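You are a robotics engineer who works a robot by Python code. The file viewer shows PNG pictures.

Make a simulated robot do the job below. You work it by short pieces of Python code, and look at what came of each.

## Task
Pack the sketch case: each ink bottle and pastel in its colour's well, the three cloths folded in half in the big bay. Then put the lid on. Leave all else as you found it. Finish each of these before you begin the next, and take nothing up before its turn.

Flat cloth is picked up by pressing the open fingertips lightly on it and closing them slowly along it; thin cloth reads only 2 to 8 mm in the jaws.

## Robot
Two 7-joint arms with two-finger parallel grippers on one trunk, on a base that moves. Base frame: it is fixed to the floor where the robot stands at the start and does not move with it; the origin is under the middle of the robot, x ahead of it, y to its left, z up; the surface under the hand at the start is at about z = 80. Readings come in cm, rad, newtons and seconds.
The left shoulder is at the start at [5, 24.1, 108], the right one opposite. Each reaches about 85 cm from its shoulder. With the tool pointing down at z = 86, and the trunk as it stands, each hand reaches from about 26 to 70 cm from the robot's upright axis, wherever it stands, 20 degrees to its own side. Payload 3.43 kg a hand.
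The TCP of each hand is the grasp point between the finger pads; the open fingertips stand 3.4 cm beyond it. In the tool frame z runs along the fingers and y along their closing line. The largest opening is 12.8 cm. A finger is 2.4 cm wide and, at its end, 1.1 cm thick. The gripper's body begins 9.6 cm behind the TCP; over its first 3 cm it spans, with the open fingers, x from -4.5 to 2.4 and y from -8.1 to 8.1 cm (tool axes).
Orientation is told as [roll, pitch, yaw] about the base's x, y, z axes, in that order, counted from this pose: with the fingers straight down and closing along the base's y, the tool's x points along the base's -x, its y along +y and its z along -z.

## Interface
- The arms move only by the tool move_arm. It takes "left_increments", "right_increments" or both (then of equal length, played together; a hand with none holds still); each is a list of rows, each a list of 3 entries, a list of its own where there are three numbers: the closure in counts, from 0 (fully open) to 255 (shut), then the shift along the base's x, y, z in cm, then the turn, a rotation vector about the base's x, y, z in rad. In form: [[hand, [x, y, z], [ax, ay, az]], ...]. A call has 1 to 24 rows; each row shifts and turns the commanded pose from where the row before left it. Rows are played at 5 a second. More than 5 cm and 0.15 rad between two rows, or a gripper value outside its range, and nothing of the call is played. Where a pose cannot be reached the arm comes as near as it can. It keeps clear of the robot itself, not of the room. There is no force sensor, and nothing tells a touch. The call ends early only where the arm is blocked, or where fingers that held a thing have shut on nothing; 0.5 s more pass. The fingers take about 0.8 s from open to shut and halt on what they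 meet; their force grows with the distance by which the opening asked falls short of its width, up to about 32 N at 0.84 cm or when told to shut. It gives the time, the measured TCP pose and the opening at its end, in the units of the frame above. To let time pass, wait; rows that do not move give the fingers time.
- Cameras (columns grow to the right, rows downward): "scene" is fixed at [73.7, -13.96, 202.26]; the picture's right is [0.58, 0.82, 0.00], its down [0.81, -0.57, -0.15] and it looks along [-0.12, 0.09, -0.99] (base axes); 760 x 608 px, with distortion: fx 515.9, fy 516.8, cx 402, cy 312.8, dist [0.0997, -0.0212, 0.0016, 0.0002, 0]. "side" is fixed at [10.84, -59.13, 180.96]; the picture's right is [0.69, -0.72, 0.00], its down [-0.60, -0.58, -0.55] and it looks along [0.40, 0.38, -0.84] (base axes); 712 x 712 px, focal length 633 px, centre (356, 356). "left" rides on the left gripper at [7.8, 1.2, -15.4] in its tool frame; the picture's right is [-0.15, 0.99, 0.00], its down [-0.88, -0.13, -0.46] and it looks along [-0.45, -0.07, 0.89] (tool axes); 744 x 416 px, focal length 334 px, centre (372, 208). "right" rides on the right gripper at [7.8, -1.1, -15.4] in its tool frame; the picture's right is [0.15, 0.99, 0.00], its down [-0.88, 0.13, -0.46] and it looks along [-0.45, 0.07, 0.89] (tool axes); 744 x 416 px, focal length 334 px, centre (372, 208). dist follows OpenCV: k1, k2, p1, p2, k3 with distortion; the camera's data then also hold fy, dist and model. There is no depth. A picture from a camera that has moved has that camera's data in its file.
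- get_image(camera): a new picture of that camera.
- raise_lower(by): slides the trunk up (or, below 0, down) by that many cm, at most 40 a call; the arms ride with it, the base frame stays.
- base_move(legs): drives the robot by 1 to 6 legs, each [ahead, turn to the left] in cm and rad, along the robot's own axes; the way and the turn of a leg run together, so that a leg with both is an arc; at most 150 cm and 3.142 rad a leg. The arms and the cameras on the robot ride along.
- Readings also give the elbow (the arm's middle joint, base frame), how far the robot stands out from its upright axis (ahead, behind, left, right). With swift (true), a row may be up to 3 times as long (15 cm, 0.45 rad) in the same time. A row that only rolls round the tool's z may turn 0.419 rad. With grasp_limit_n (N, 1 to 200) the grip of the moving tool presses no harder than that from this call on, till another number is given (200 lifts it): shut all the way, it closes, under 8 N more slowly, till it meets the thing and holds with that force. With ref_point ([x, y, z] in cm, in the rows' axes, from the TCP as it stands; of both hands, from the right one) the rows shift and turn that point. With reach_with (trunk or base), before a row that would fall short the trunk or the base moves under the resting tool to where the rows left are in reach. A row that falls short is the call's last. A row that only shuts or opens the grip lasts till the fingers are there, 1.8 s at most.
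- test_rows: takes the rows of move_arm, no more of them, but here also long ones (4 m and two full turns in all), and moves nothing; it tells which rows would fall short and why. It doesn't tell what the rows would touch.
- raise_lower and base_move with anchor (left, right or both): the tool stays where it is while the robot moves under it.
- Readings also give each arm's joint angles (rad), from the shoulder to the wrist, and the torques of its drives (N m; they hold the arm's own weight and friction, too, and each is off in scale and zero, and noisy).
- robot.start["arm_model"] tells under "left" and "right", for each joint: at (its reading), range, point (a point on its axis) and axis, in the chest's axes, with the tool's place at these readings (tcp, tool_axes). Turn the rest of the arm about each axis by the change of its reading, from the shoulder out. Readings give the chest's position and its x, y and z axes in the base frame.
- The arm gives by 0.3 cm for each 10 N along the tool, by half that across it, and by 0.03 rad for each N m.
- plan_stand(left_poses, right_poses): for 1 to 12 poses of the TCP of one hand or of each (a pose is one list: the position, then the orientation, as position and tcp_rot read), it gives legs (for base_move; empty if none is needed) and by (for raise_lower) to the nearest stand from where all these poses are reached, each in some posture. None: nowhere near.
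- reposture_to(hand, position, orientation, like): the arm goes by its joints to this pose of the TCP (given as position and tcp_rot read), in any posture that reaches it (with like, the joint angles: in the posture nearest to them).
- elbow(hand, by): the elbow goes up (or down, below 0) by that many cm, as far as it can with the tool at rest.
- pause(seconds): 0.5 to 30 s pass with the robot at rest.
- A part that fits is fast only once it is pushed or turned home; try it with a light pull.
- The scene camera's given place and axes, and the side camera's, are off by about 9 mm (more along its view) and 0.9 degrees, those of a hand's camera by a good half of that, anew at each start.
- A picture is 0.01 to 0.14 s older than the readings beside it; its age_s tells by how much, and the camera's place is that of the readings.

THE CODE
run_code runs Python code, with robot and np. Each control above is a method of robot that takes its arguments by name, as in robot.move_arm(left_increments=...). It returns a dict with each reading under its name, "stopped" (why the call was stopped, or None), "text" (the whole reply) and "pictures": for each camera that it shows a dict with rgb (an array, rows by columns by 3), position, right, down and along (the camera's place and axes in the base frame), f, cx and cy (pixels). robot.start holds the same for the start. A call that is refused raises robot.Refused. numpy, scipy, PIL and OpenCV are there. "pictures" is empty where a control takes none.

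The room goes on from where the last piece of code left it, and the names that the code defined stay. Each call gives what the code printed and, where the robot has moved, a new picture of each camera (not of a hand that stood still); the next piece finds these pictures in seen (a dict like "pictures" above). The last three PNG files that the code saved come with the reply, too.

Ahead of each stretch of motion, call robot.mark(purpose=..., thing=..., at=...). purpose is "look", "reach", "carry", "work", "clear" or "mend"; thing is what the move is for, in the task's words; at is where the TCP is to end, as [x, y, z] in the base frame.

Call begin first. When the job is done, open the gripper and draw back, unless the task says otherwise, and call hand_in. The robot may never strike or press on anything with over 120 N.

Request:
begin()

```text
The code runs in /workdir/runs/start0.
time: 0.0
left_position: [43.63, 5.93, 106.68]
left_tcp_rot: [-0.002, 0.0, 0.0]
left_finger_gap: 12.81
left_joint angles: [2.185, 0.325, -1.7, 1.459, -1.0, 1.707, -2.004]
left_joint torques: [13.67, 3.49, 5.73, -3.43, 0.21, 0.0, -0.1]
left_elbow: [29.7, 32.1, 125.1]
right_position: [29.12, -33.06, 107.41]
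right_tcp_rot: [0.0, 0.0, 0.0]
right_finger_gap: 12.81
right_joint angles: [0.127, 2.152, 0.408, 2.073, -0.799, 1.7, -2.499]
right_joint torques: [3.89, 6.72, 3.8, -4.07, -0.07, 0.04, 0.07]
right_elbow: [4.6, -49.6, 125.8]
trunk travel left (down, up): [-25.1, 15.0]
robot x, y, heading: [-0.16, 0.26, 0.001]
stands out: [48.0, 28.0, 38.0, 57.0]
chest position: [0.0, 0.0, 108.02]
chest axes: [[1.0, 0.0, 0.0], [0.0, 1.0, 0.0], [0.0, 0.0, 1.0]]
at 0 s; pictures: scene, right, left, side
```

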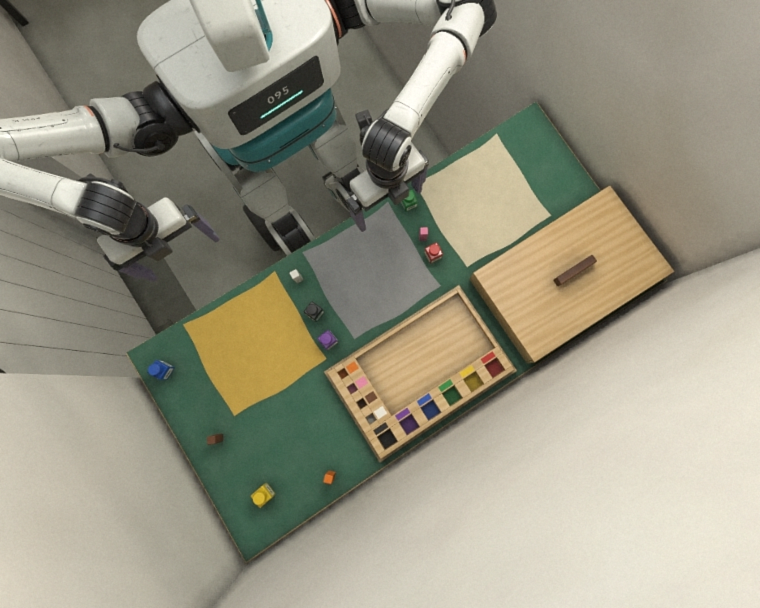

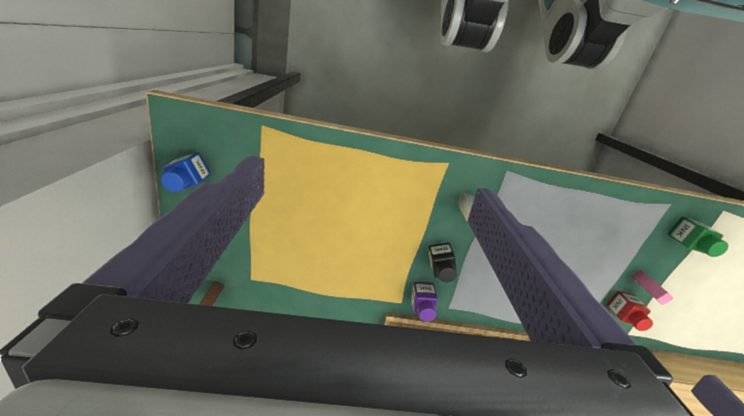

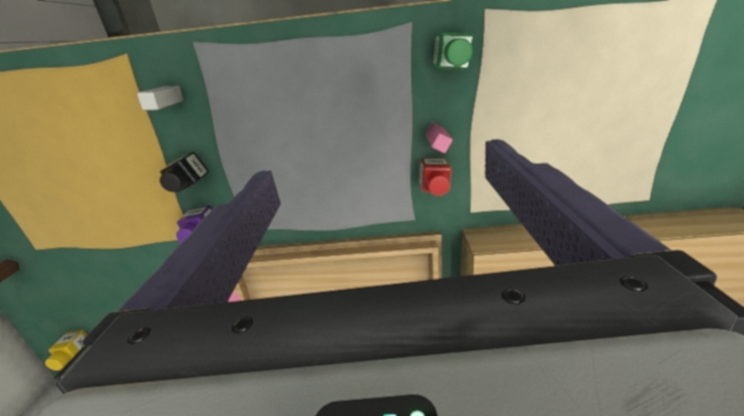

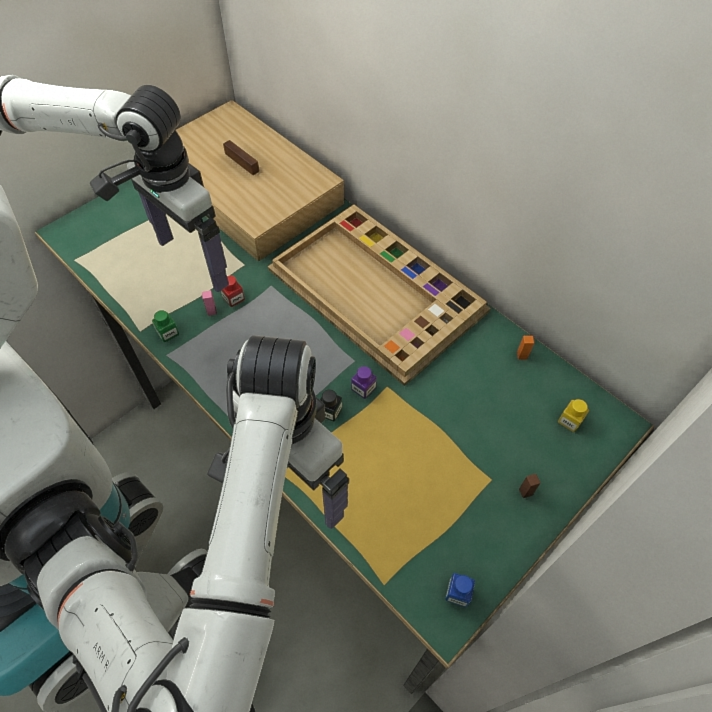

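```python
import cv2, json
from PIL import Image
S=robot.start
print(S.keys())
for k,v in S['pictures'].items():
    print(k,{a:(b if a!='rgb' else b.shape) for a,b in v.items()})
print(S['arm_model'])
print([m for m in dir(robot) if not m.startswith('_')])
def crop(img,x0,y0,x1,y1,s,name):
    c=img[y0:y1,x0:x1]
    c=cv2.resize(c,None,fx=s,fy=s,interpolation=cv2.INTER_CUBIC)
    Image.fromarray(c).save(name)
P0=S['pictures']
crop(P0['scene']['rgb'],310,270,530,470,5,'a.png')
crop(P0['side']['rgb'],255,190,505,400,5,'b.png')
```

```text
dict_keys(['stopped', 'text', 'time', 'left_position', 'left_tcp_rot', 'left_finger_gap', 'left_joint angles', 'left_joint torques', 'left_elbow', 'right_position', 'right_tcp_rot', 'right_finger_gap', 'right_joint angles', 'right_joint torques', 'right_elbow', 'trunk travel left (down, up)', 'robot x, y, heading', 'stands out', 'chest position', 'chest axes', 'pictures', 'arm_model'])
scene {'position': array([ 73.7 , -13.96, 202.26]), 'right': array([0.5756, 0.8177, 0.    ]), 'down': array([ 0.8087, -0.5693, -0.1484]), 'along': array([-0.1213,  0.0854, -0.9889]), 'f': 515.9, 'cx': 402.0, 'cy': 312.8, 'fy': 516.8, 'dist': array([ 0.0997, -0.0212,  0.0016,  0.0002,  0.    ]), 'model': 'radial', 'age_s': 0.053, 'rgb': (608, 760, 3)}
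right {'position': array([ 21.41, -34.18, 122.88]), 'right': array([-1.465e-01,  9.892e-01,  3.000e-04]), 'down': array([0.8803, 0.1302, 0.4562]), 'along': array([ 0.4512,  0.0671, -0.8899]), 'f': 333.8, 'cx': 372.0, 'cy': 208.0, 'age_s': 0.031, 'rgb': (416, 744, 3)}
left {'position': array([ 35.97,   7.1 , 121.92]), 'right': array([ 1.456e-01,  9.893e-01, -7.000e-04]), 'down': array([ 0.8806, -0.1293,  0.4558]), 'along': array([ 0.4509, -0.067 , -0.89  ]), 'f': 333.8, 'cx': 372.0, 'cy': 208.0, 'age_s': 0.029, 'rgb': (416, 744, 3)}
side {'position': array([ 10.84, -59.13, 180.96]), 'right': array([ 0.6945, -0.7195,  0.    ]), 'down': array([-0.6009, -0.5801, -0.55  ]), 'along': array([ 0.3957,  0.382 , -0.8352]), 'f': 632.7, 'cx': 356.0, 'cy': 356.0, 'age_s': 0.027, 'rgb': (712, 712, 3)}
{'left': {'at': [2.1848, 0.32376, -1.6996, 1.45944, -1.00042, 1.70676, -2.00416], 'range': [[-1.15192, 2.96706], [-0.40143, 2.56563], [-2.56563, 2.56563], [0.03491, 2.51327], [-2.86234, 2.86234], [-2.00713, 2.00713], [-3.00197, 3.00197]], 'point': [[5.0, 17.68, 0.0], [5.0, 24.12, 0.0], [12.21, 27.07, 5.08], [29.69, 32.1, 17.08], [35.15, 24.31, 19.47], [43.63, 5.97, 22.26], [43.63, 5.96, 16.76]], 'axis': [[0.0, -1.0, 0.0], [-0.5761, 0.0, 0.8174], [-0.7749, -0.3182, -0.5461], [0.5379, 0.1218, -0.8342], [-0.416, 0.899, -0.137], [0.9076, 0.4199, -0.0007], [0.0001, 0.0016, 1.0]], 'slides': [False, False, False, False, False, False, False], 'tcp': [43.63, 5.93, -1.34], 'tool_axes': [[-1.0, 0.0001, 0.0001], [0.0001, 1.0, -0.0016], [-0.0001, -0.0016, -1.0]]}, 'right': {'at': [0.12811, 2.15129, 0.40753, 2.07397, -0.79954, 1.6996, -2.49914], 'range': [[-1.15192, 2.96706], [-0.40143, 2.56563], [-2.56563, 2.56563], [0.03491, 2.51327], [-2.86234, 2.86234], [-2.00713, 2.00713], [-3.00197, 3.00197]], 'point':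 [[5.0, -17.67, 0.0], [5.0, -24.11, 0.0], [4.35, -31.89, 5.06], [4.56, -49.6, 17.75], [12.9, -45.16, 20.37], [29.11, -33.05, 22.99], [29.11, -33.05, 17.49]], 'axis': [[0.0, -1.0, 0.0], [-0.9918, 0.0, -0.1278], [-0.0701, -0.8362, 0.5439], [-0.4913, 0.5034, 0.7108], [0.7943, 0.5937, 0.1285], [-0.5986, 0.801, -0.0005], [0.0003, -0.0004, -1.0]], 'slides': [False, False, False, False, False, False, False], 'tcp': [29.12, -33.06, -0.61], 'tool_axes': [[-1.0, 0.0007, -0.0003], [0.0007, 1.0, -0.0004], [0.0003, -0.0004, -1.0]]}}
['Refused', 'start']
at 0 s; pictures: a.png, b.png
```

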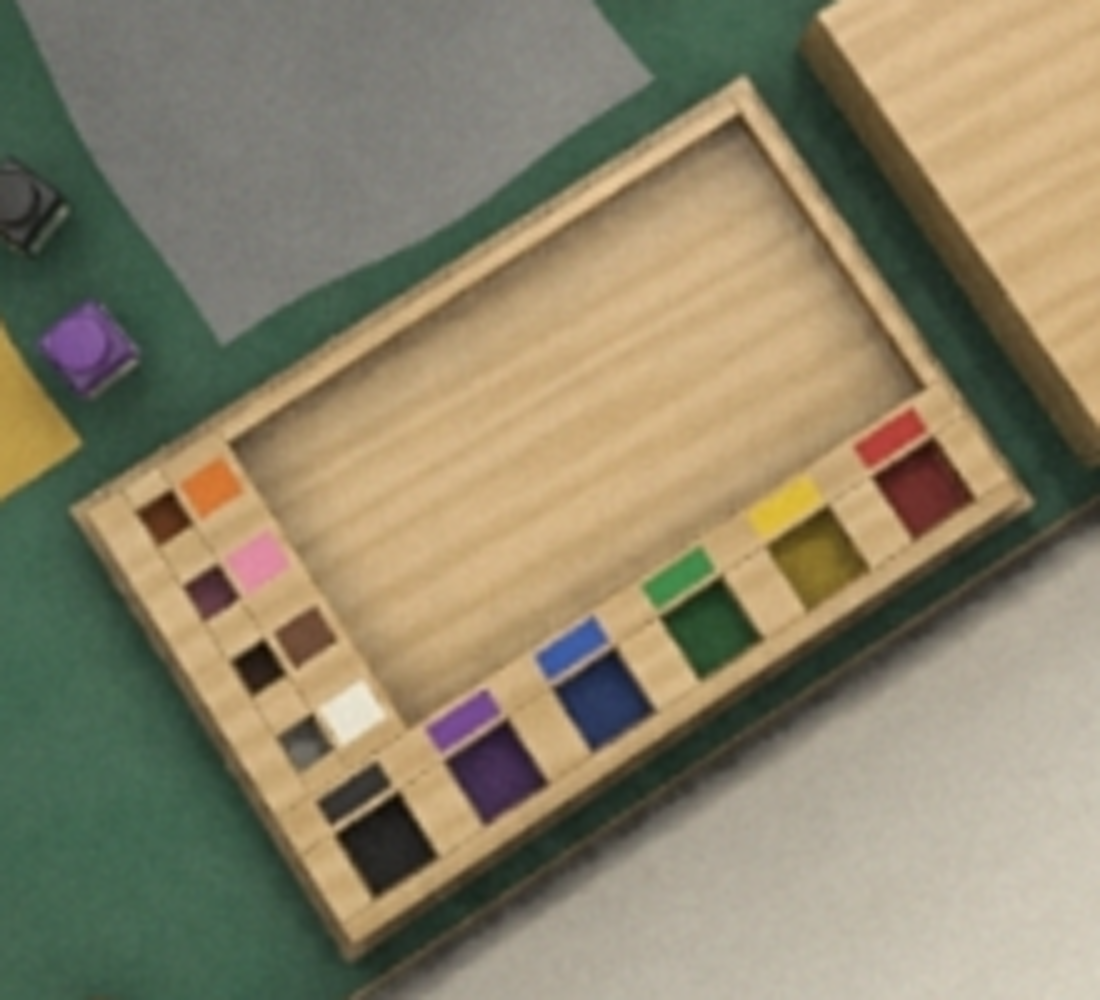

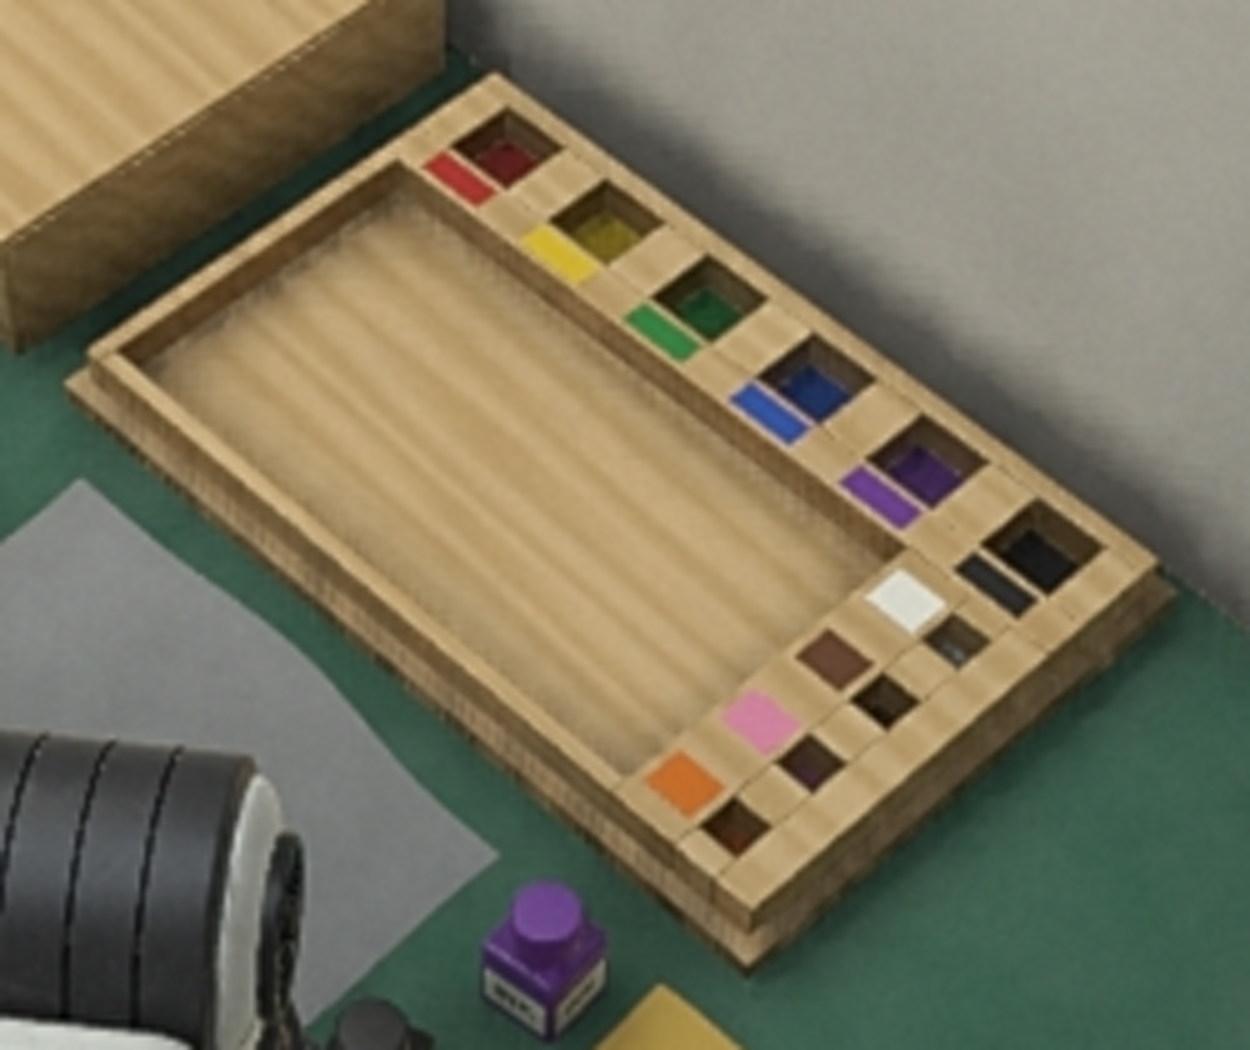

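```python
def avgimg(cam,n=6):
    acc=None
    for i in range(n):
        r=robot.get_image(camera=cam)
        p=r['pictures'][cam]
        a=p['rgb'].astype(np.float32)
        acc=a if acc is None else acc+a
    p=dict(p); p['rgb']=np.clip(acc/n+0.5,0,255).astype(np.uint8)
    return p
A0={c:avgimg(c) for c in ['scene','side','left','right']}
from PIL import ImageDraw
def zoom(img,x0,y0,x1,y1,s,name=None,grid=10,pts=None,lines=None,gain=1.0):
    # ticks at pixel-centre coordinates
    x0=max(0,int(x0));y0=max(0,int(y0));x1=min(img.shape[1],int(x1));y1=min(img.shape[0],int(y1))
    c=np.clip(img[y0:y1,x0:x1].astype(np.float32)*gain,0,255).astype(np.uint8)
    c=cv2.resize(c,None,fx=s,fy=s,interpolation=cv2.INTER_CUBIC)
    im=Image.fromarray(c); d=ImageDraw.Draw(im)
    if grid:
        for x in range((x0//grid+1)*grid,x1,grid):
            X=(x-x0+0.5)*s; d.line([(X,0),(X,8)],fill=(255,0,0)); d.text((X+2,8),str(x),fill=(255,255,0))
        for y in range((y0//grid+1)*grid,y1,grid):
            Y=(y-y0+0.5)*s; d.line([(0,Y),(8,Y)],fill=(255,0,0)); d.text((10,Y-5),str(y),fill=(255,255,0))
    if pts is not None:
        for p in pts:
            X=(p[0]-x0+0.5)*s;Y=(p[1]-y0+0.5)*s
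            d.line([(X-4,Y),(X+4,Y)],fill=(255,0,255)); d.line([(X,Y-4),(X,Y+4)],fill=(255,0,255))
    if lines is not None:
        for L in lines:
            d.line([((p[0]-x0+0.5)*s,(p[1]-y0+0.5)*s) for p in L],fill=(0,255,255))
    if name: im.save(name)
    return im
zoom(A0['scene']['rgb'],110,230,390,580,4,'a.png',20)
zoom(A0['scene']['rgb'],370,90,690,380,4,'b.png',20)
zoom(A0['side']['rgb'],300,320,670,680,3.5,'c.png',20)
```

```text
at 0 s; pictures: a.png, b.png, c.png
```

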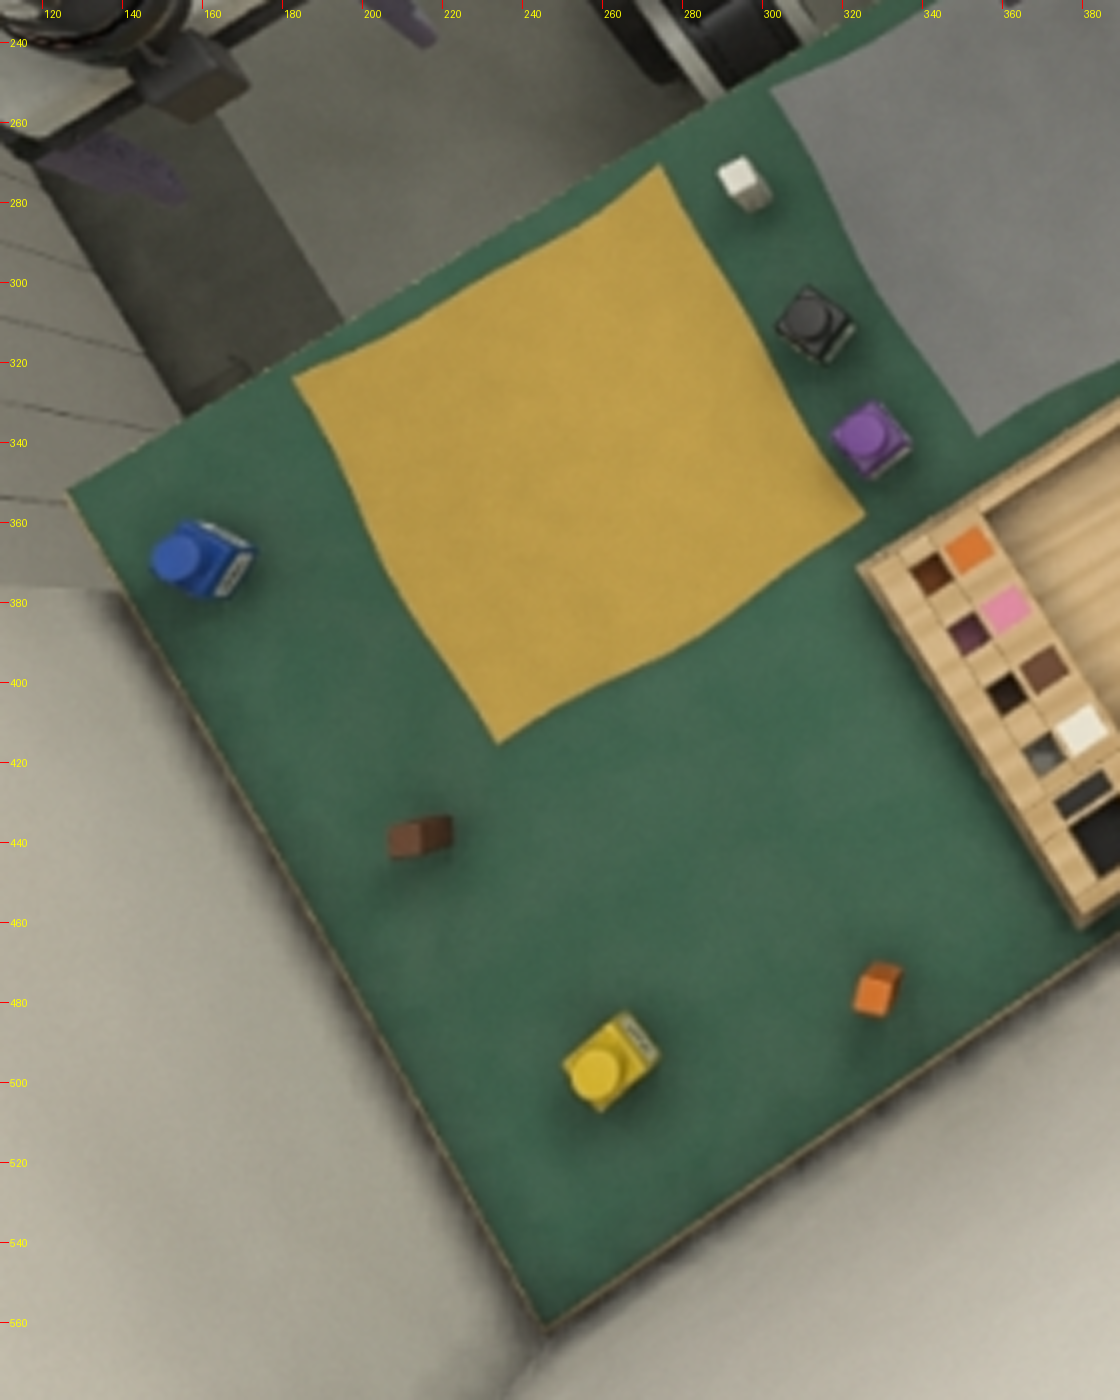

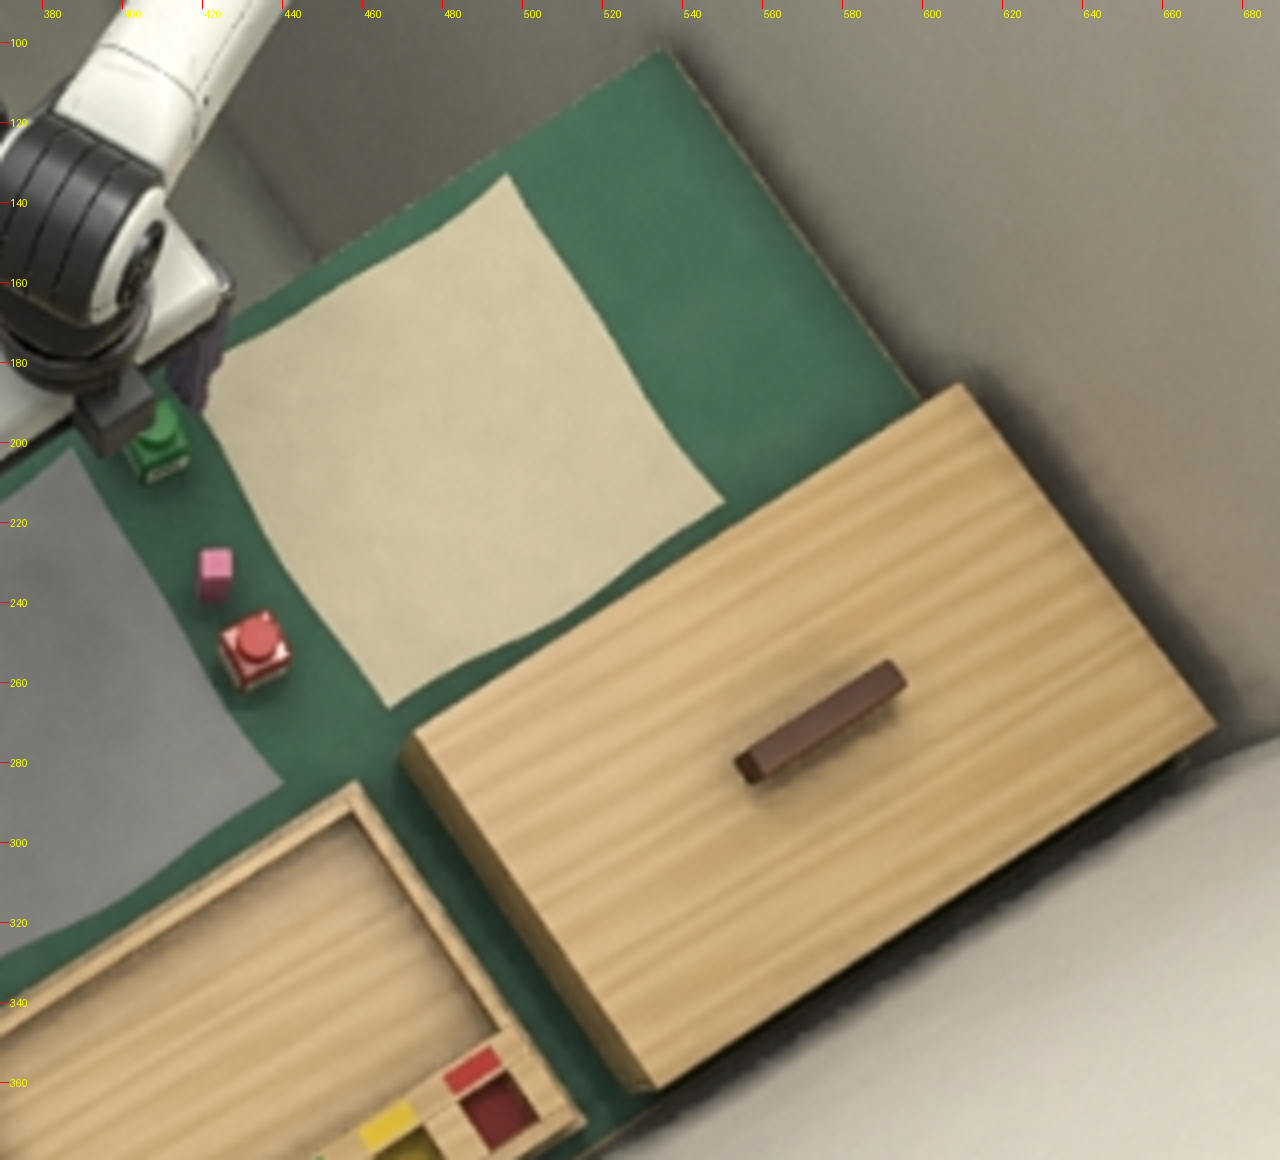

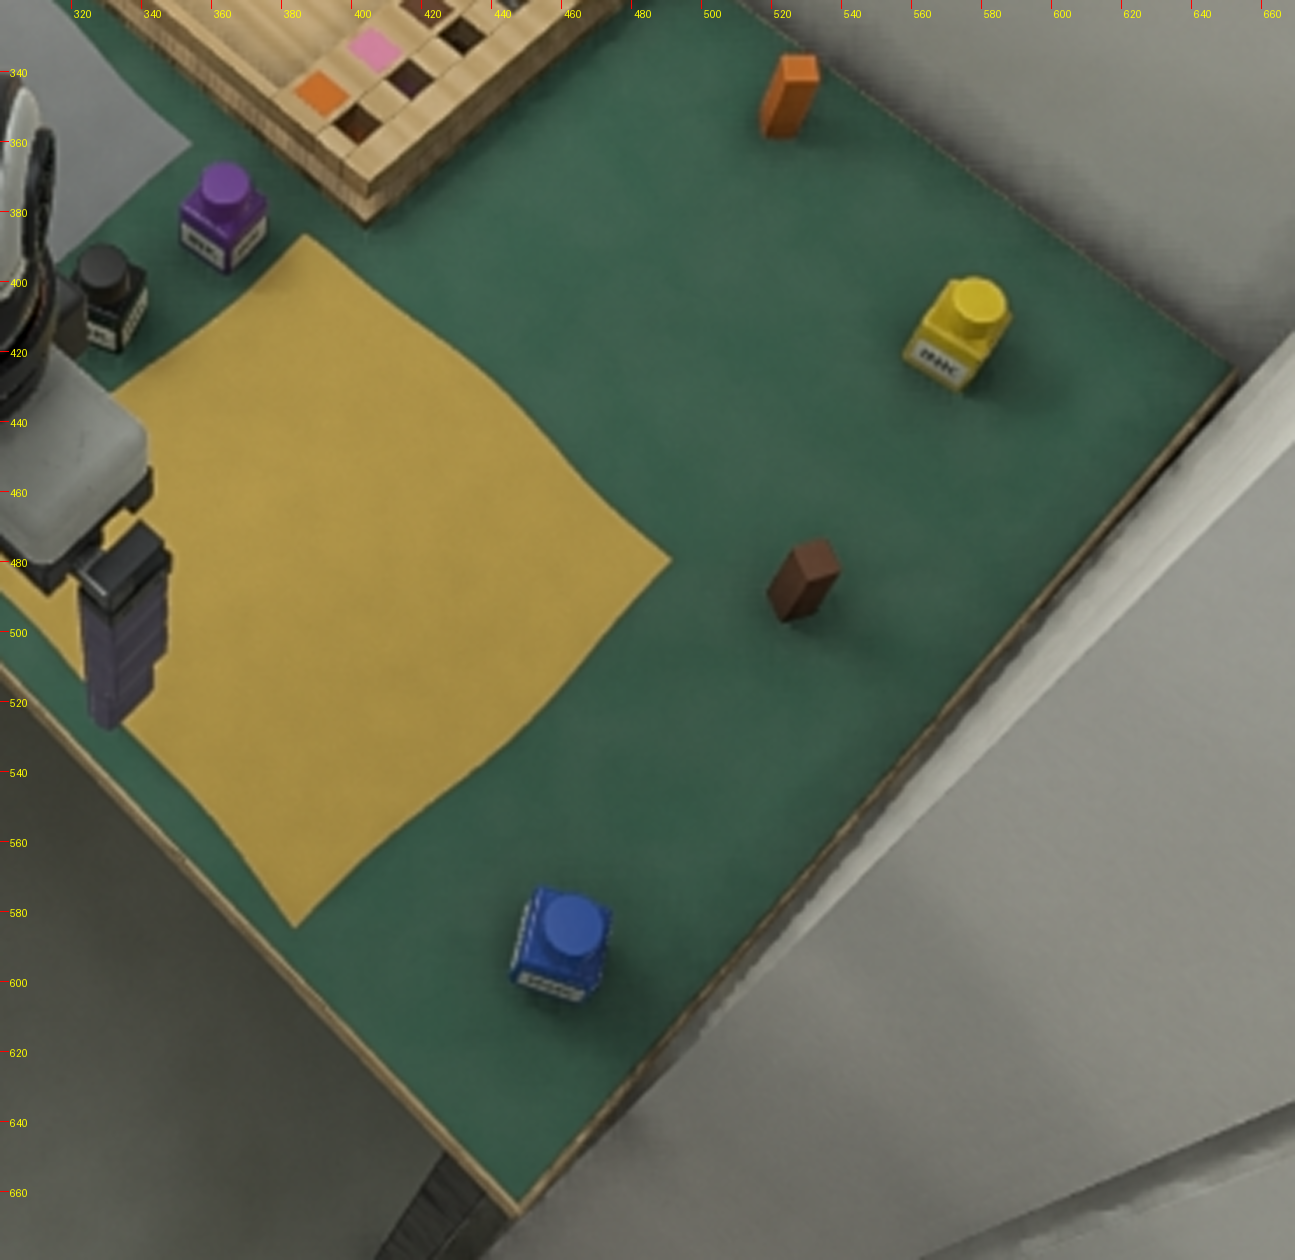

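```python
import time
zoom(A0['side']['rgb'],20,90,370,400,3.5,'a.png',20)
zoom(A0['left']['rgb'],0,0,744,330,2.2,'b.png',20)
zoom(A0['right']['rgb'],120,70,744,400,2.6,'c.png',20)
```

```text
at 0 s; pictures: a.png, b.png, c.png
```

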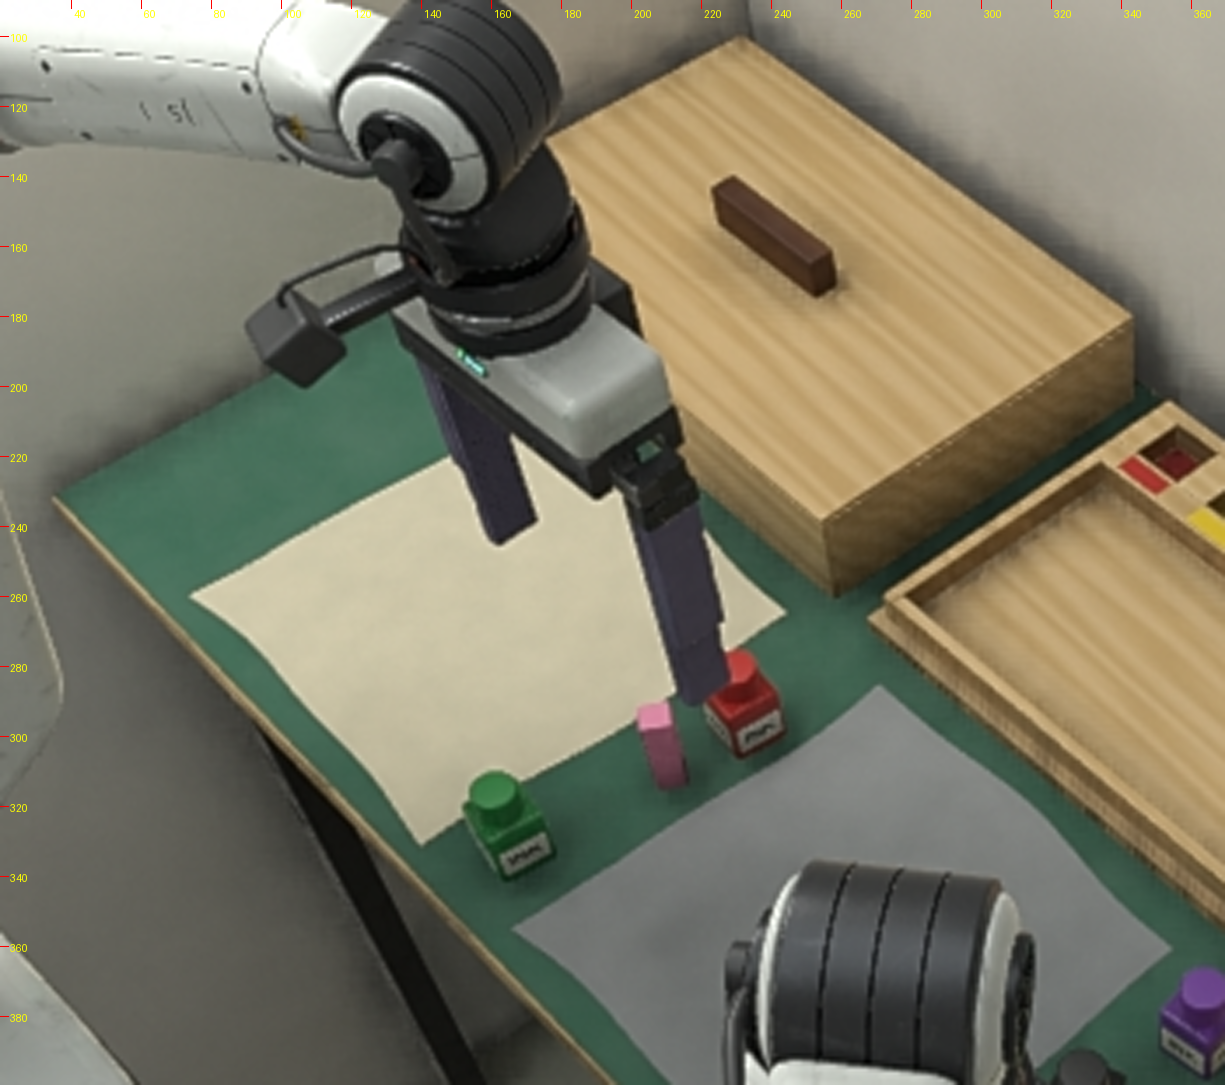

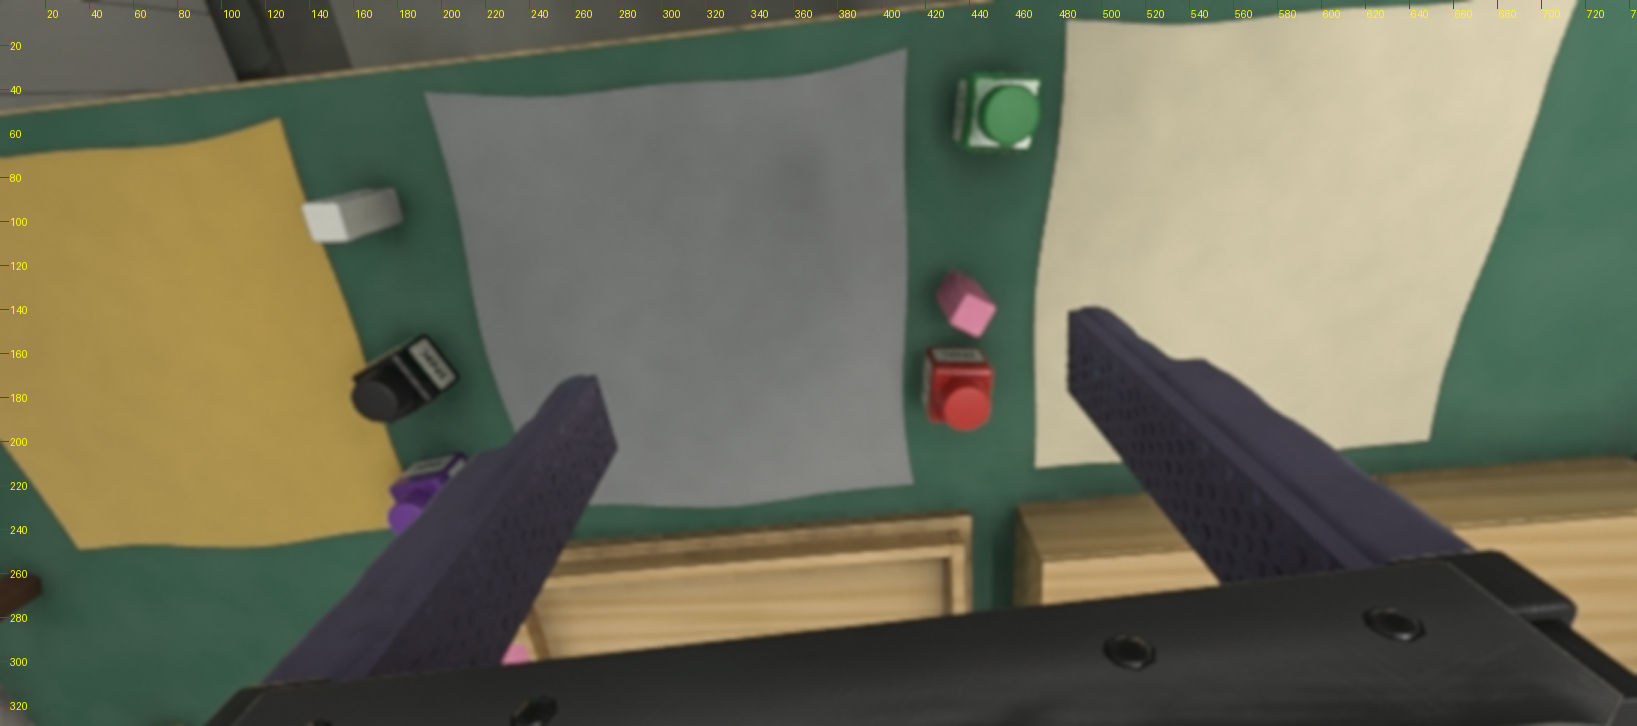

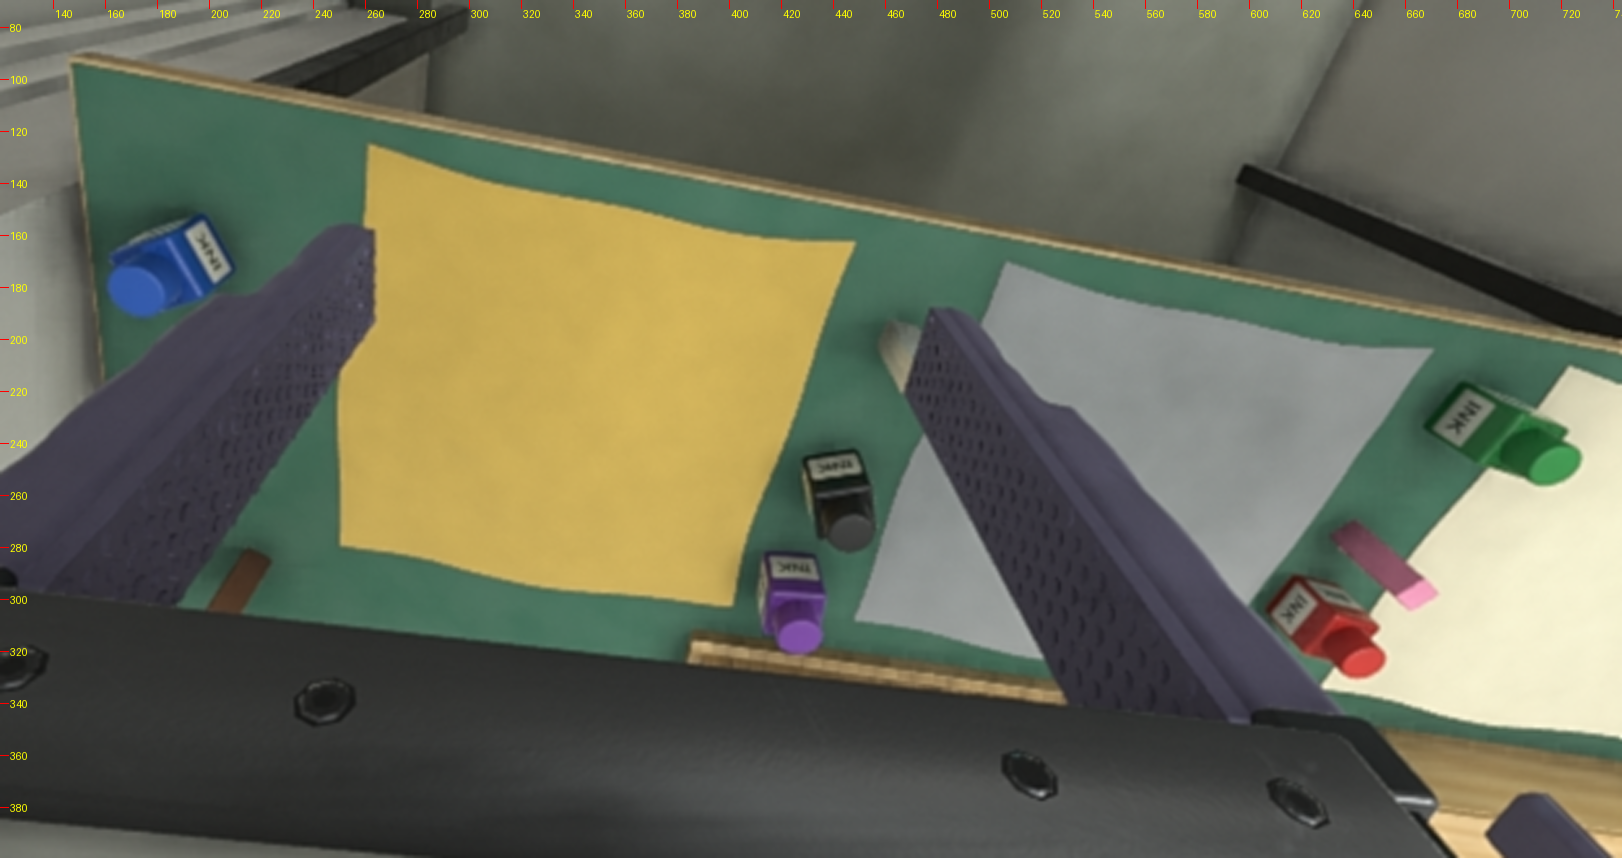

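```python
from scipy.spatial.transform import Rotation as Rot
from scipy.optimize import least_squares
np.set_printoptions(precision=2,suppress=True,linewidth=160)
R0=np.diag([-1.,1,-1])
def toolR(rpy): return Rot.from_euler('xyz',rpy).as_matrix()@R0
def orth(M):
    U,_,Vt=np.linalg.svd(M); return U@Vt
def camR(p): return orth(np.array([p['right'],p['down'],p['along']]).T)
# views: name -> dict(cam,pic,tcp,R)
V={}
def addview(name,cam,pic,rd=None):
    v=dict(cam=cam,pic=pic,rgb=pic['rgb'],C=np.array(pic['position'],float),Rc=camR(pic))
    if rd is not None and cam in('left','right'):
        v['tcp']=np.array(rd[cam+'_position']); v['Rt']=toolR(rd[cam+'_tcp_rot']); v['gap']=rd[cam+'_finger_gap']
    V[name]=v; return v
for c in A0: addview(c+'0',c,A0[c],S)
for c in ['left','right']:
    v=V[c+'0']; print(c,v['Rt'].T@(v['C']-v['tcp']),'\n',(v['Rt'].T@v['Rc']).T.round(4).tolist())
CAL={c:np.zeros(6) for c in A0}   # camera-frame shift (cm) and turn (rad)
def pose(v,cal=None):
    d=(cal or CAL)[v['cam']]
    return v['C']+v['Rc']@d[:3], v['Rc']@Rot.from_rotvec(d[3:6]).as_matrix()
def proj(v,X,cal=None):
    C,R=pose(v,cal); p=v['pic']
    q=(np.atleast_2d(X)-C)@R
    x=q[:,0]/q[:,2]; y=q[:,1]/q[:,2]
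    if 'dist' in p:
        k1,k2,p1,p2,k3=p['dist']; r2=x*x+y*y; m=1+k1*r2+k2*r2*r2+k3*r2**3
        x,y=x*m+2*p1*x*y+p2*(r2+2*x*x), y*m+p1*(r2+2*y*y)+2*p2*x*y
    o=np.stack([p['f']*x+p['cx']-0.5,p.get('fy',p['f'])*y+p['cy']-0.5],1)
    return o if np.ndim(X)>1 else o[0]
def ray(v,uv,cal=None):
    C,R=pose(v,cal); p=v['pic']; uv=np.atleast_2d(np.array(uv,float))+0.5
    if 'dist' in p:
        K=np.array([[p['f'],0,p['cx']],[0,p['fy'],p['cy']],[0,0,1]])
        n=cv2.undistortPoints(uv.reshape(-1,1,2),K,np.array(p['dist'])).reshape(-1,2)
    else: n=(uv-[p['cx'],p['cy']])/p['f']
    d=np.c_[n,np.ones(len(n))]@R.T
    return C,d/np.linalg.norm(d,axis=1)[:,None]
def onz(v,uv,z):
    C,d=ray(v,uv); o=C+d*((z-C[2])/d[:,2])[:,None]
    return o if np.ndim(uv)>1 else o[0]
def tri(obs):
    A=np.zeros((3,3));b=np.zeros(3)
    for vn,uv in obs:
        C,d=ray(V[vn],uv); M=np.eye(3)-np.outer(d[0],d[0]); A+=M;b+=M@C
    return np.linalg.solve(A,b)
OB=[]
def ob(vn,x0,y0,s,D,sig=0.5):
    for k,(X,Y) in D.items(): OB.append((vn,k,np.array([x0+X/s-0.5,y0+Y/s-0.5]),sig))
ob('scene0',110,230,4,dict(TNR=(68,492),TFR=(548,1328),YNR=(293,378),YNL=(661,164),YFL=(866,514),YFR=(498,744),GNR=(770,89),GFR=(977,437),blue=(175,558),yellow=(595,1072),purple=(865,434),black=(811,320),white=(737,176),brown=(404,839),orange=(873,997)))
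ob('scene0',370,90,4,dict(TNL=(664,47),CNL=(508,173),CFL=(726,501),CFR=(388,709),GNL=(73,447),GFL=(284,783),LNR=(416,733),LFL=(1217,725),LFR=(657,1090),red=(258,640),pink=(216,562)))
ob('side0',300,320,3.5,dict(TNR=(517,1211),TFR=(1231,368),YNR=(295,928),YFR=(672,559),YFL=(305,233),GFR=(192,144),blue=(574,924),yellow=(979,299),purple=(226,183),black=(102,265),brown=(816,558),orange=(799,68)))
ob('side0',20,90,3.5,dict(TNL=(55,497),CNL=(190,596),CNR=(422,845),CFR=(787,612),GNL=(512,929),GFL=(879,685),LFL=(741,36),LFR=(1133,316),LNR=(826,519),green=(493,790),pink=(654,715)))
ob('left0',0,0,2.2,dict(YNL=(280,118),YFR=(79,549),GNR=(425,92),GNL=(907,47),GFL=(913,484),CFR=(1035,468),CFL=(1429,440),LNR=(1043,561),green=(1010,114),red=(967,409),pink=(972,315),white=(325,222),black=(374,401)),0.7)
ob('right0',120,70,2.6,dict(TNR=(73,63),YNR=(368,144),YNL=(856,241),YFL=(732,606),YFR=(340,545),GNR=(1006,261),GNL=(1434,348),GFR=(855,620),CNR=(1570,366),blue=(136,291),black=(850,532),purple=(799,636),green=(1555,464),red=(1361,660),pink=(1415,594)),0.7)
for c in ['left','right']:
    v=V[c+'0']
    print(c,[proj(v,v['tcp']+v['Rt']@np.array([sx*1.2,sy*6.4,3.4])).round(1) for sy in(-1,1) for sx in (1,-1)])
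names=sorted({o[1] for o in OB})
for n in names: print(n,tri([(o[0],o[2]) for o in OB if o[1]==n]))
zoom(A0['left']['rgb'],230,150,300,220,8,'a.png',10,gain=1.8)
im=Image.new('RGB',(1120,1120))
im.paste(zoom(A0['left']['rgb'],230,150,300,220,8,None,10,gain=1.6),(0,0))
im.paste(zoom(A0['left']['rgb'],465,125,535,195,8,None,10,gain=1.6),(560,0))
im.paste(zoom(A0['right']['rgb'],220,140,290,210,8,None,10,gain=1.6),(0,560))
im.paste(zoom(A0['right']['rgb'],450,170,520,240,8,None,10,gain=1.6),(560,560))
im.save('a.png')
```

```text
left [  7.66   1.14 -15.24] 
 [[-0.1456, 0.9893, -0.0013], [-0.8806, -0.1302, -0.4556], [-0.4509, -0.0652, 0.8902]]
right [  7.71  -1.12 -15.47] 
 [[0.1465, 0.9892, -0.0003], [-0.8803, 0.1302, -0.4562], [-0.4512, 0.0671, 0.8899]]
left [array([262.3, 177.1]), array([273.4, 212.1]), array([478.1, 146.7]), array([478.2, 184.8])]
right [array([265. , 146.1]), array([264.9, 183.8]), array([478.4, 176.2]), array([467.5, 210.9])]
CFL [60.08 39.58 82.63]
CFR [58.19 16.51 82.98]
CNL [34.89 42.08 82.84]
CNR [35.51 23.05 77.52]
GFL [58.42  9.04 82.47]
GFR [ 57.19 -15.91  82.98]
GNL [34.65 10.7  81.59]
GNR [ 33.65 -13.8   80.56]
LFL [85.29 50.32 90.93]
LFR [84.33 13.68 90.45]
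LNR [61.03 15.48 88.89]
TFR [ 83.65 -61.39  81.75]
TNL [33.72 54.78 82.69]
TNR [ 30.22 -59.81  81.37]
YFL [ 57.22 -23.67  82.98]
YFR [ 56.6  -47.48  81.15]
YNL [ 33.73 -21.74  80.4 ]
YNR [ 31.91 -46.02  82.42]
black [ 47.4  -19.19  86.39]
blue [ 38.62 -54.7   87.62]
brown [ 58.22 -52.77  87.1 ]
green [38.19 15.5  86.28]
orange [ 79.39 -36.75  87.83]
pink [46.74 12.18 87.32]
purple [ 54.23 -20.87  88.03]
red [52.24 11.33 86.85]
white [ 37.94 -18.65  84.05]
yellow [ 74.15 -50.69  87.79]
at 0 s; pictures: a.png
```

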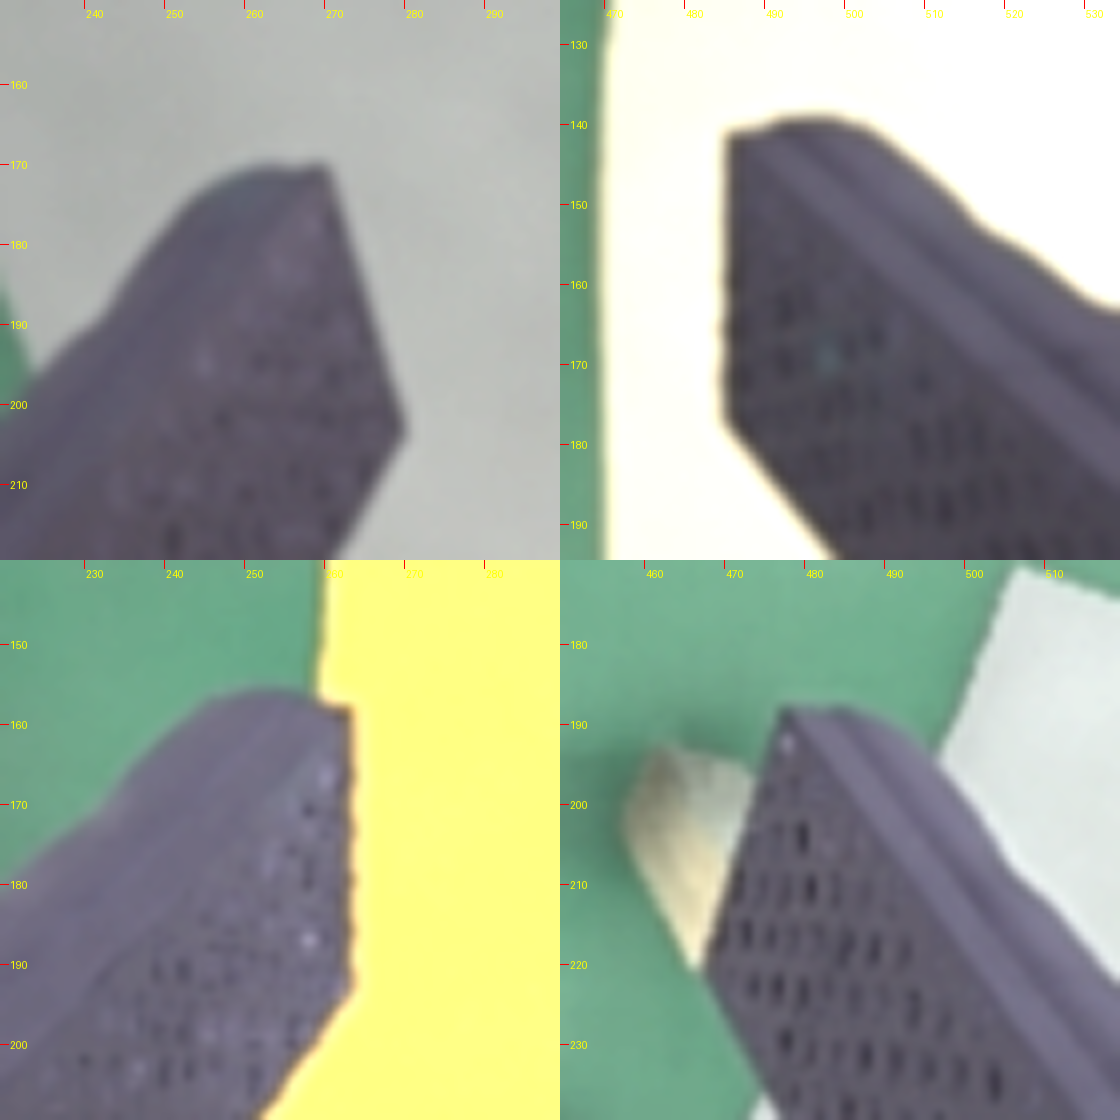

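```python
TIP=[('left0',1,-1,(270.5,170.0)),('left0',-1,-1,(280.4,203.75)),('left0',1,1,(485.25,140.9)),('left0',-1,1,(484.9,177.5)),
     ('right0',1,-1,(263.6,157.75)),('right0',-1,-1,(263.75,193.25)),('right0',1,1,(477.1,187.75)),('right0',-1,1,(467.4,221.0))]
GRP={}
for n in ['TNR','TFR','TNL']: GRP[n]='table'
for n in names:
    if n[0] in 'YGC' and len(n)==3: GRP[n]='cloth'
    if n[0]=='L': GRP[n]='lid'
for n in ['red','green','blue','yellow','black','purple']: GRP[n]='cap'
for n in ['white','pink','brown','orange']: GRP[n]='pastel'
cams=['scene','side','left','right']
def bundle(verbose=True):
    global CAL,PT,ZG
    nm=sorted({o[1] for o in OB}); nm=[n for n in nm if sum(o[1]==n for o in OB)>=2]
    X0=np.array([tri([(o[0],o[2]) for o in OB if o[1]==n]) for n in nm])
    gs=sorted(set(GRP[n] for n in nm if n in GRP))
    z0=[np.mean([X0[i,2] for i,n in enumerate(nm) if GRP.get(n)==g]) for g in gs]
    x0=np.r_[np.concatenate([CAL[c] for c in cams]),1.12,3.4,z0,X0.ravel()]
    byv={}
    for o in OB:
        if o[1] in nm: byv.setdefault(o[0],[]).append(o)
    def res(x,show=False):
        cal={c:x[6*i:6*i+6] for i,c in enumerate(cams)}; w,tz=x[24:26]; zg=dict(zip(gs,x[26:26+len(gs)])); X=x[26+len(gs):].reshape(-1,3)
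        r=[]
        for c in cams:
            s=[.45,.45,.7,.009,.009,.009] if c in('scene','side') else [.28,.28,.35,.005,.005,.005]
            r.append(cal[c]/s)
        r.append([(w-1.15)/.1,(tz-3.4)/.07])
        for vn,L in byv.items():
            e=proj(V[vn],X[[nm.index(o[1]) for o in L]],cal)-np.array([o[2] for o in L])
            if show: print(vn,'rms %.2f'%np.sqrt((e**2).mean()),[(o[1],k.round(1).tolist()) for o,k in zip(L,e) if np.abs(k).max()>1])
            r.append((e/np.array([o[3] for o in L])[:,None]).ravel())
        for vn,sx,sy,uv in TIP:
            v=V[vn]; e=proj(v,v['tcp']+v['Rt']@np.array([sx*w,sy*6.4,tz]),cal)-uv
            if show: print('tip',vn,e)
            r.append(e/1.0)
        r.append([(X[i,2]-zg[GRP[n]])/0.05 for i,n in enumerate(nm) if n in GRP])
        r.append([(zg['cloth']-zg['table']-0.15)/0.1])
        return np.concatenate(r)
    s=least_squares(res,x0,loss='soft_l1',f_scale=2)
    x=s.x; res(x,verbose)
    CAL={c:x[6*i:6*i+6] for i,c in enumerate(cams)}; ZG=dict(zip(gs,x[26:26+len(gs)])); PT=dict(zip(nm,x[26+len(gs):].reshape(-1,3)))
    sd=np.sqrt(np.diag(np.linalg.inv(s.jac.T@s.jac)))
    if verbose:
        for c in cams: print(c,CAL[c][:3],np.degrees(CAL[c][3:]))
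        print(x[24:26],ZG,sd[26:26+len(gs)])
        for n,e in zip(nm,sd[26+len(gs):].reshape(-1,3)): print(n,PT[n],e)
bundle()
r=robot.get_image(camera='left'); print(r.keys(), r['text'])
```

```text
scene0 rms 0.26 []
side0 rms 0.28 [('TNR', [0.2, -1.1])]
left0 rms 0.33 [('LNR', [0.1, 1.2])]
right0 rms 0.35 []
tip left0 [-0.11 -0.13]
tip left0 [-0.03 -0.11]
tip left0 [0.25 0.16]
tip left0 [0.01 0.16]
tip right0 [0.07 0.29]
tip right0 [-0.17  0.46]
tip right0 [ 0.14 -0.15]
tip right0 [-0.5  -0.56]
scene [ 0.54  0.19 -2.31] [-0.26  0.59 -0.03]
side [ 0.64 -0.11  1.47] [-0.23  0.77  0.12]
left [-0.45  0.43 -0.09] [-0.05  0.06 -0.43]
right [ 0.06 -0.49  0.05] [0.46 0.   0.04]
[1.15 3.4 ] {'cap': np.float64(85.3767183744785), 'cloth': np.float64(79.86955191059805), 'lid': np.float64(86.44334125038075), 'pastel': np.float64(85.23097396194964), 'table': np.float64(79.49554756300456)} [0.16 0.17 0.22 0.18 0.2 ]
CFL [61.79 42.23 79.87] [0.2  0.22 0.17]
CFR [60.38 17.35 79.88] [0.16 0.12 0.18]
CNL [36.64 43.88 79.87] [0.17 0.21 0.18]
CNR [35.29 19.09 79.88] [0.13 0.16 0.18]
GFL [60.44  9.36 79.87] [0.16 0.11 0.18]
GFR [ 59.01 -15.46  79.88] [0.15 0.1  0.18]
GNL [35.36 11.08 79.87] [0.1  0.09 0.17]
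GNR [ 33.92 -13.74  79.87] [0.1  0.07 0.17]
LFL [89.13 53.73 86.45] [0.28 0.27 0.23]
LFR [87.68 15.12 86.45] [0.23 0.17 0.22]
LNR [63.19 16.12 86.43] [0.17 0.12 0.22]
TFR [ 86.   -62.63  79.48] [0.25 0.21 0.2 ]
TNL [35.5  57.11 79.49] [0.19 0.26 0.2 ]
TNR [ 30.81 -60.66  79.47] [0.14 0.17 0.2 ]
YFL [ 59.05 -23.54  79.88] [0.15 0.1  0.18]
YFR [ 57.75 -48.33  79.89] [0.16 0.14 0.18]
YNL [ 34.03 -21.75  79.86] [0.1  0.08 0.17]
YNR [ 32.64 -46.65  79.87] [0.11 0.12 0.18]
black [ 48.27 -19.55  85.36] [0.11 0.08 0.16]
blue [ 39.53 -55.61  85.39] [0.13 0.15 0.17]
brown [ 59.85 -53.59  85.24] [0.17 0.16 0.18]
green [38.75 14.94 85.39] [0.1  0.1  0.17]
orange [ 81.79 -37.38  85.23] [0.21 0.15 0.18]
pink [47.91 12.82 85.23] [0.12 0.1  0.18]
purple [ 55.86 -20.66  85.38] [0.13 0.09 0.17]
red [53.09 12.23 85.35] [0.13 0.1  0.17]
white [ 38.95 -18.17  85.23] [0.1  0.1  0.18]
yellow [ 76.31 -51.65  85.39] [0.2  0.17 0.17]
dict_keys(['stopped', 'text', 'taken', 'pictures']) taken
at 0 s; pictures: none, as the robot has not moved
```

```python
zoom(A0['scene']['rgb'],130,0,400,280,4,'a.png',20,gain=1.3)
zoom(A0['side']['rgb'],0,330,260,712,3.2,'b.png',20,gain=1.3)
zoom(A0['right']['rgb'],400,0,744,150,4,'c.png',20,gain=1.3)
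print(robot.plan_stand(right_poses=[[83,-20,89,0,0,0],[82,-37,87,0,0,0],[76,-52,87,0,0,0],[39.5,-55.6,87,0,0,0],[83,2,89,0,0,0]],left_poses=[[84,8,89,0,0,0],[39,15,87,0,0,0]]))
```

```text
{'stopped': None, 'text': 'legs: None\nby: None', 'legs': None, 'by': None, 'pictures': {}}
at 0 s; pictures: scene, side, a.png, b.png, c.png
```

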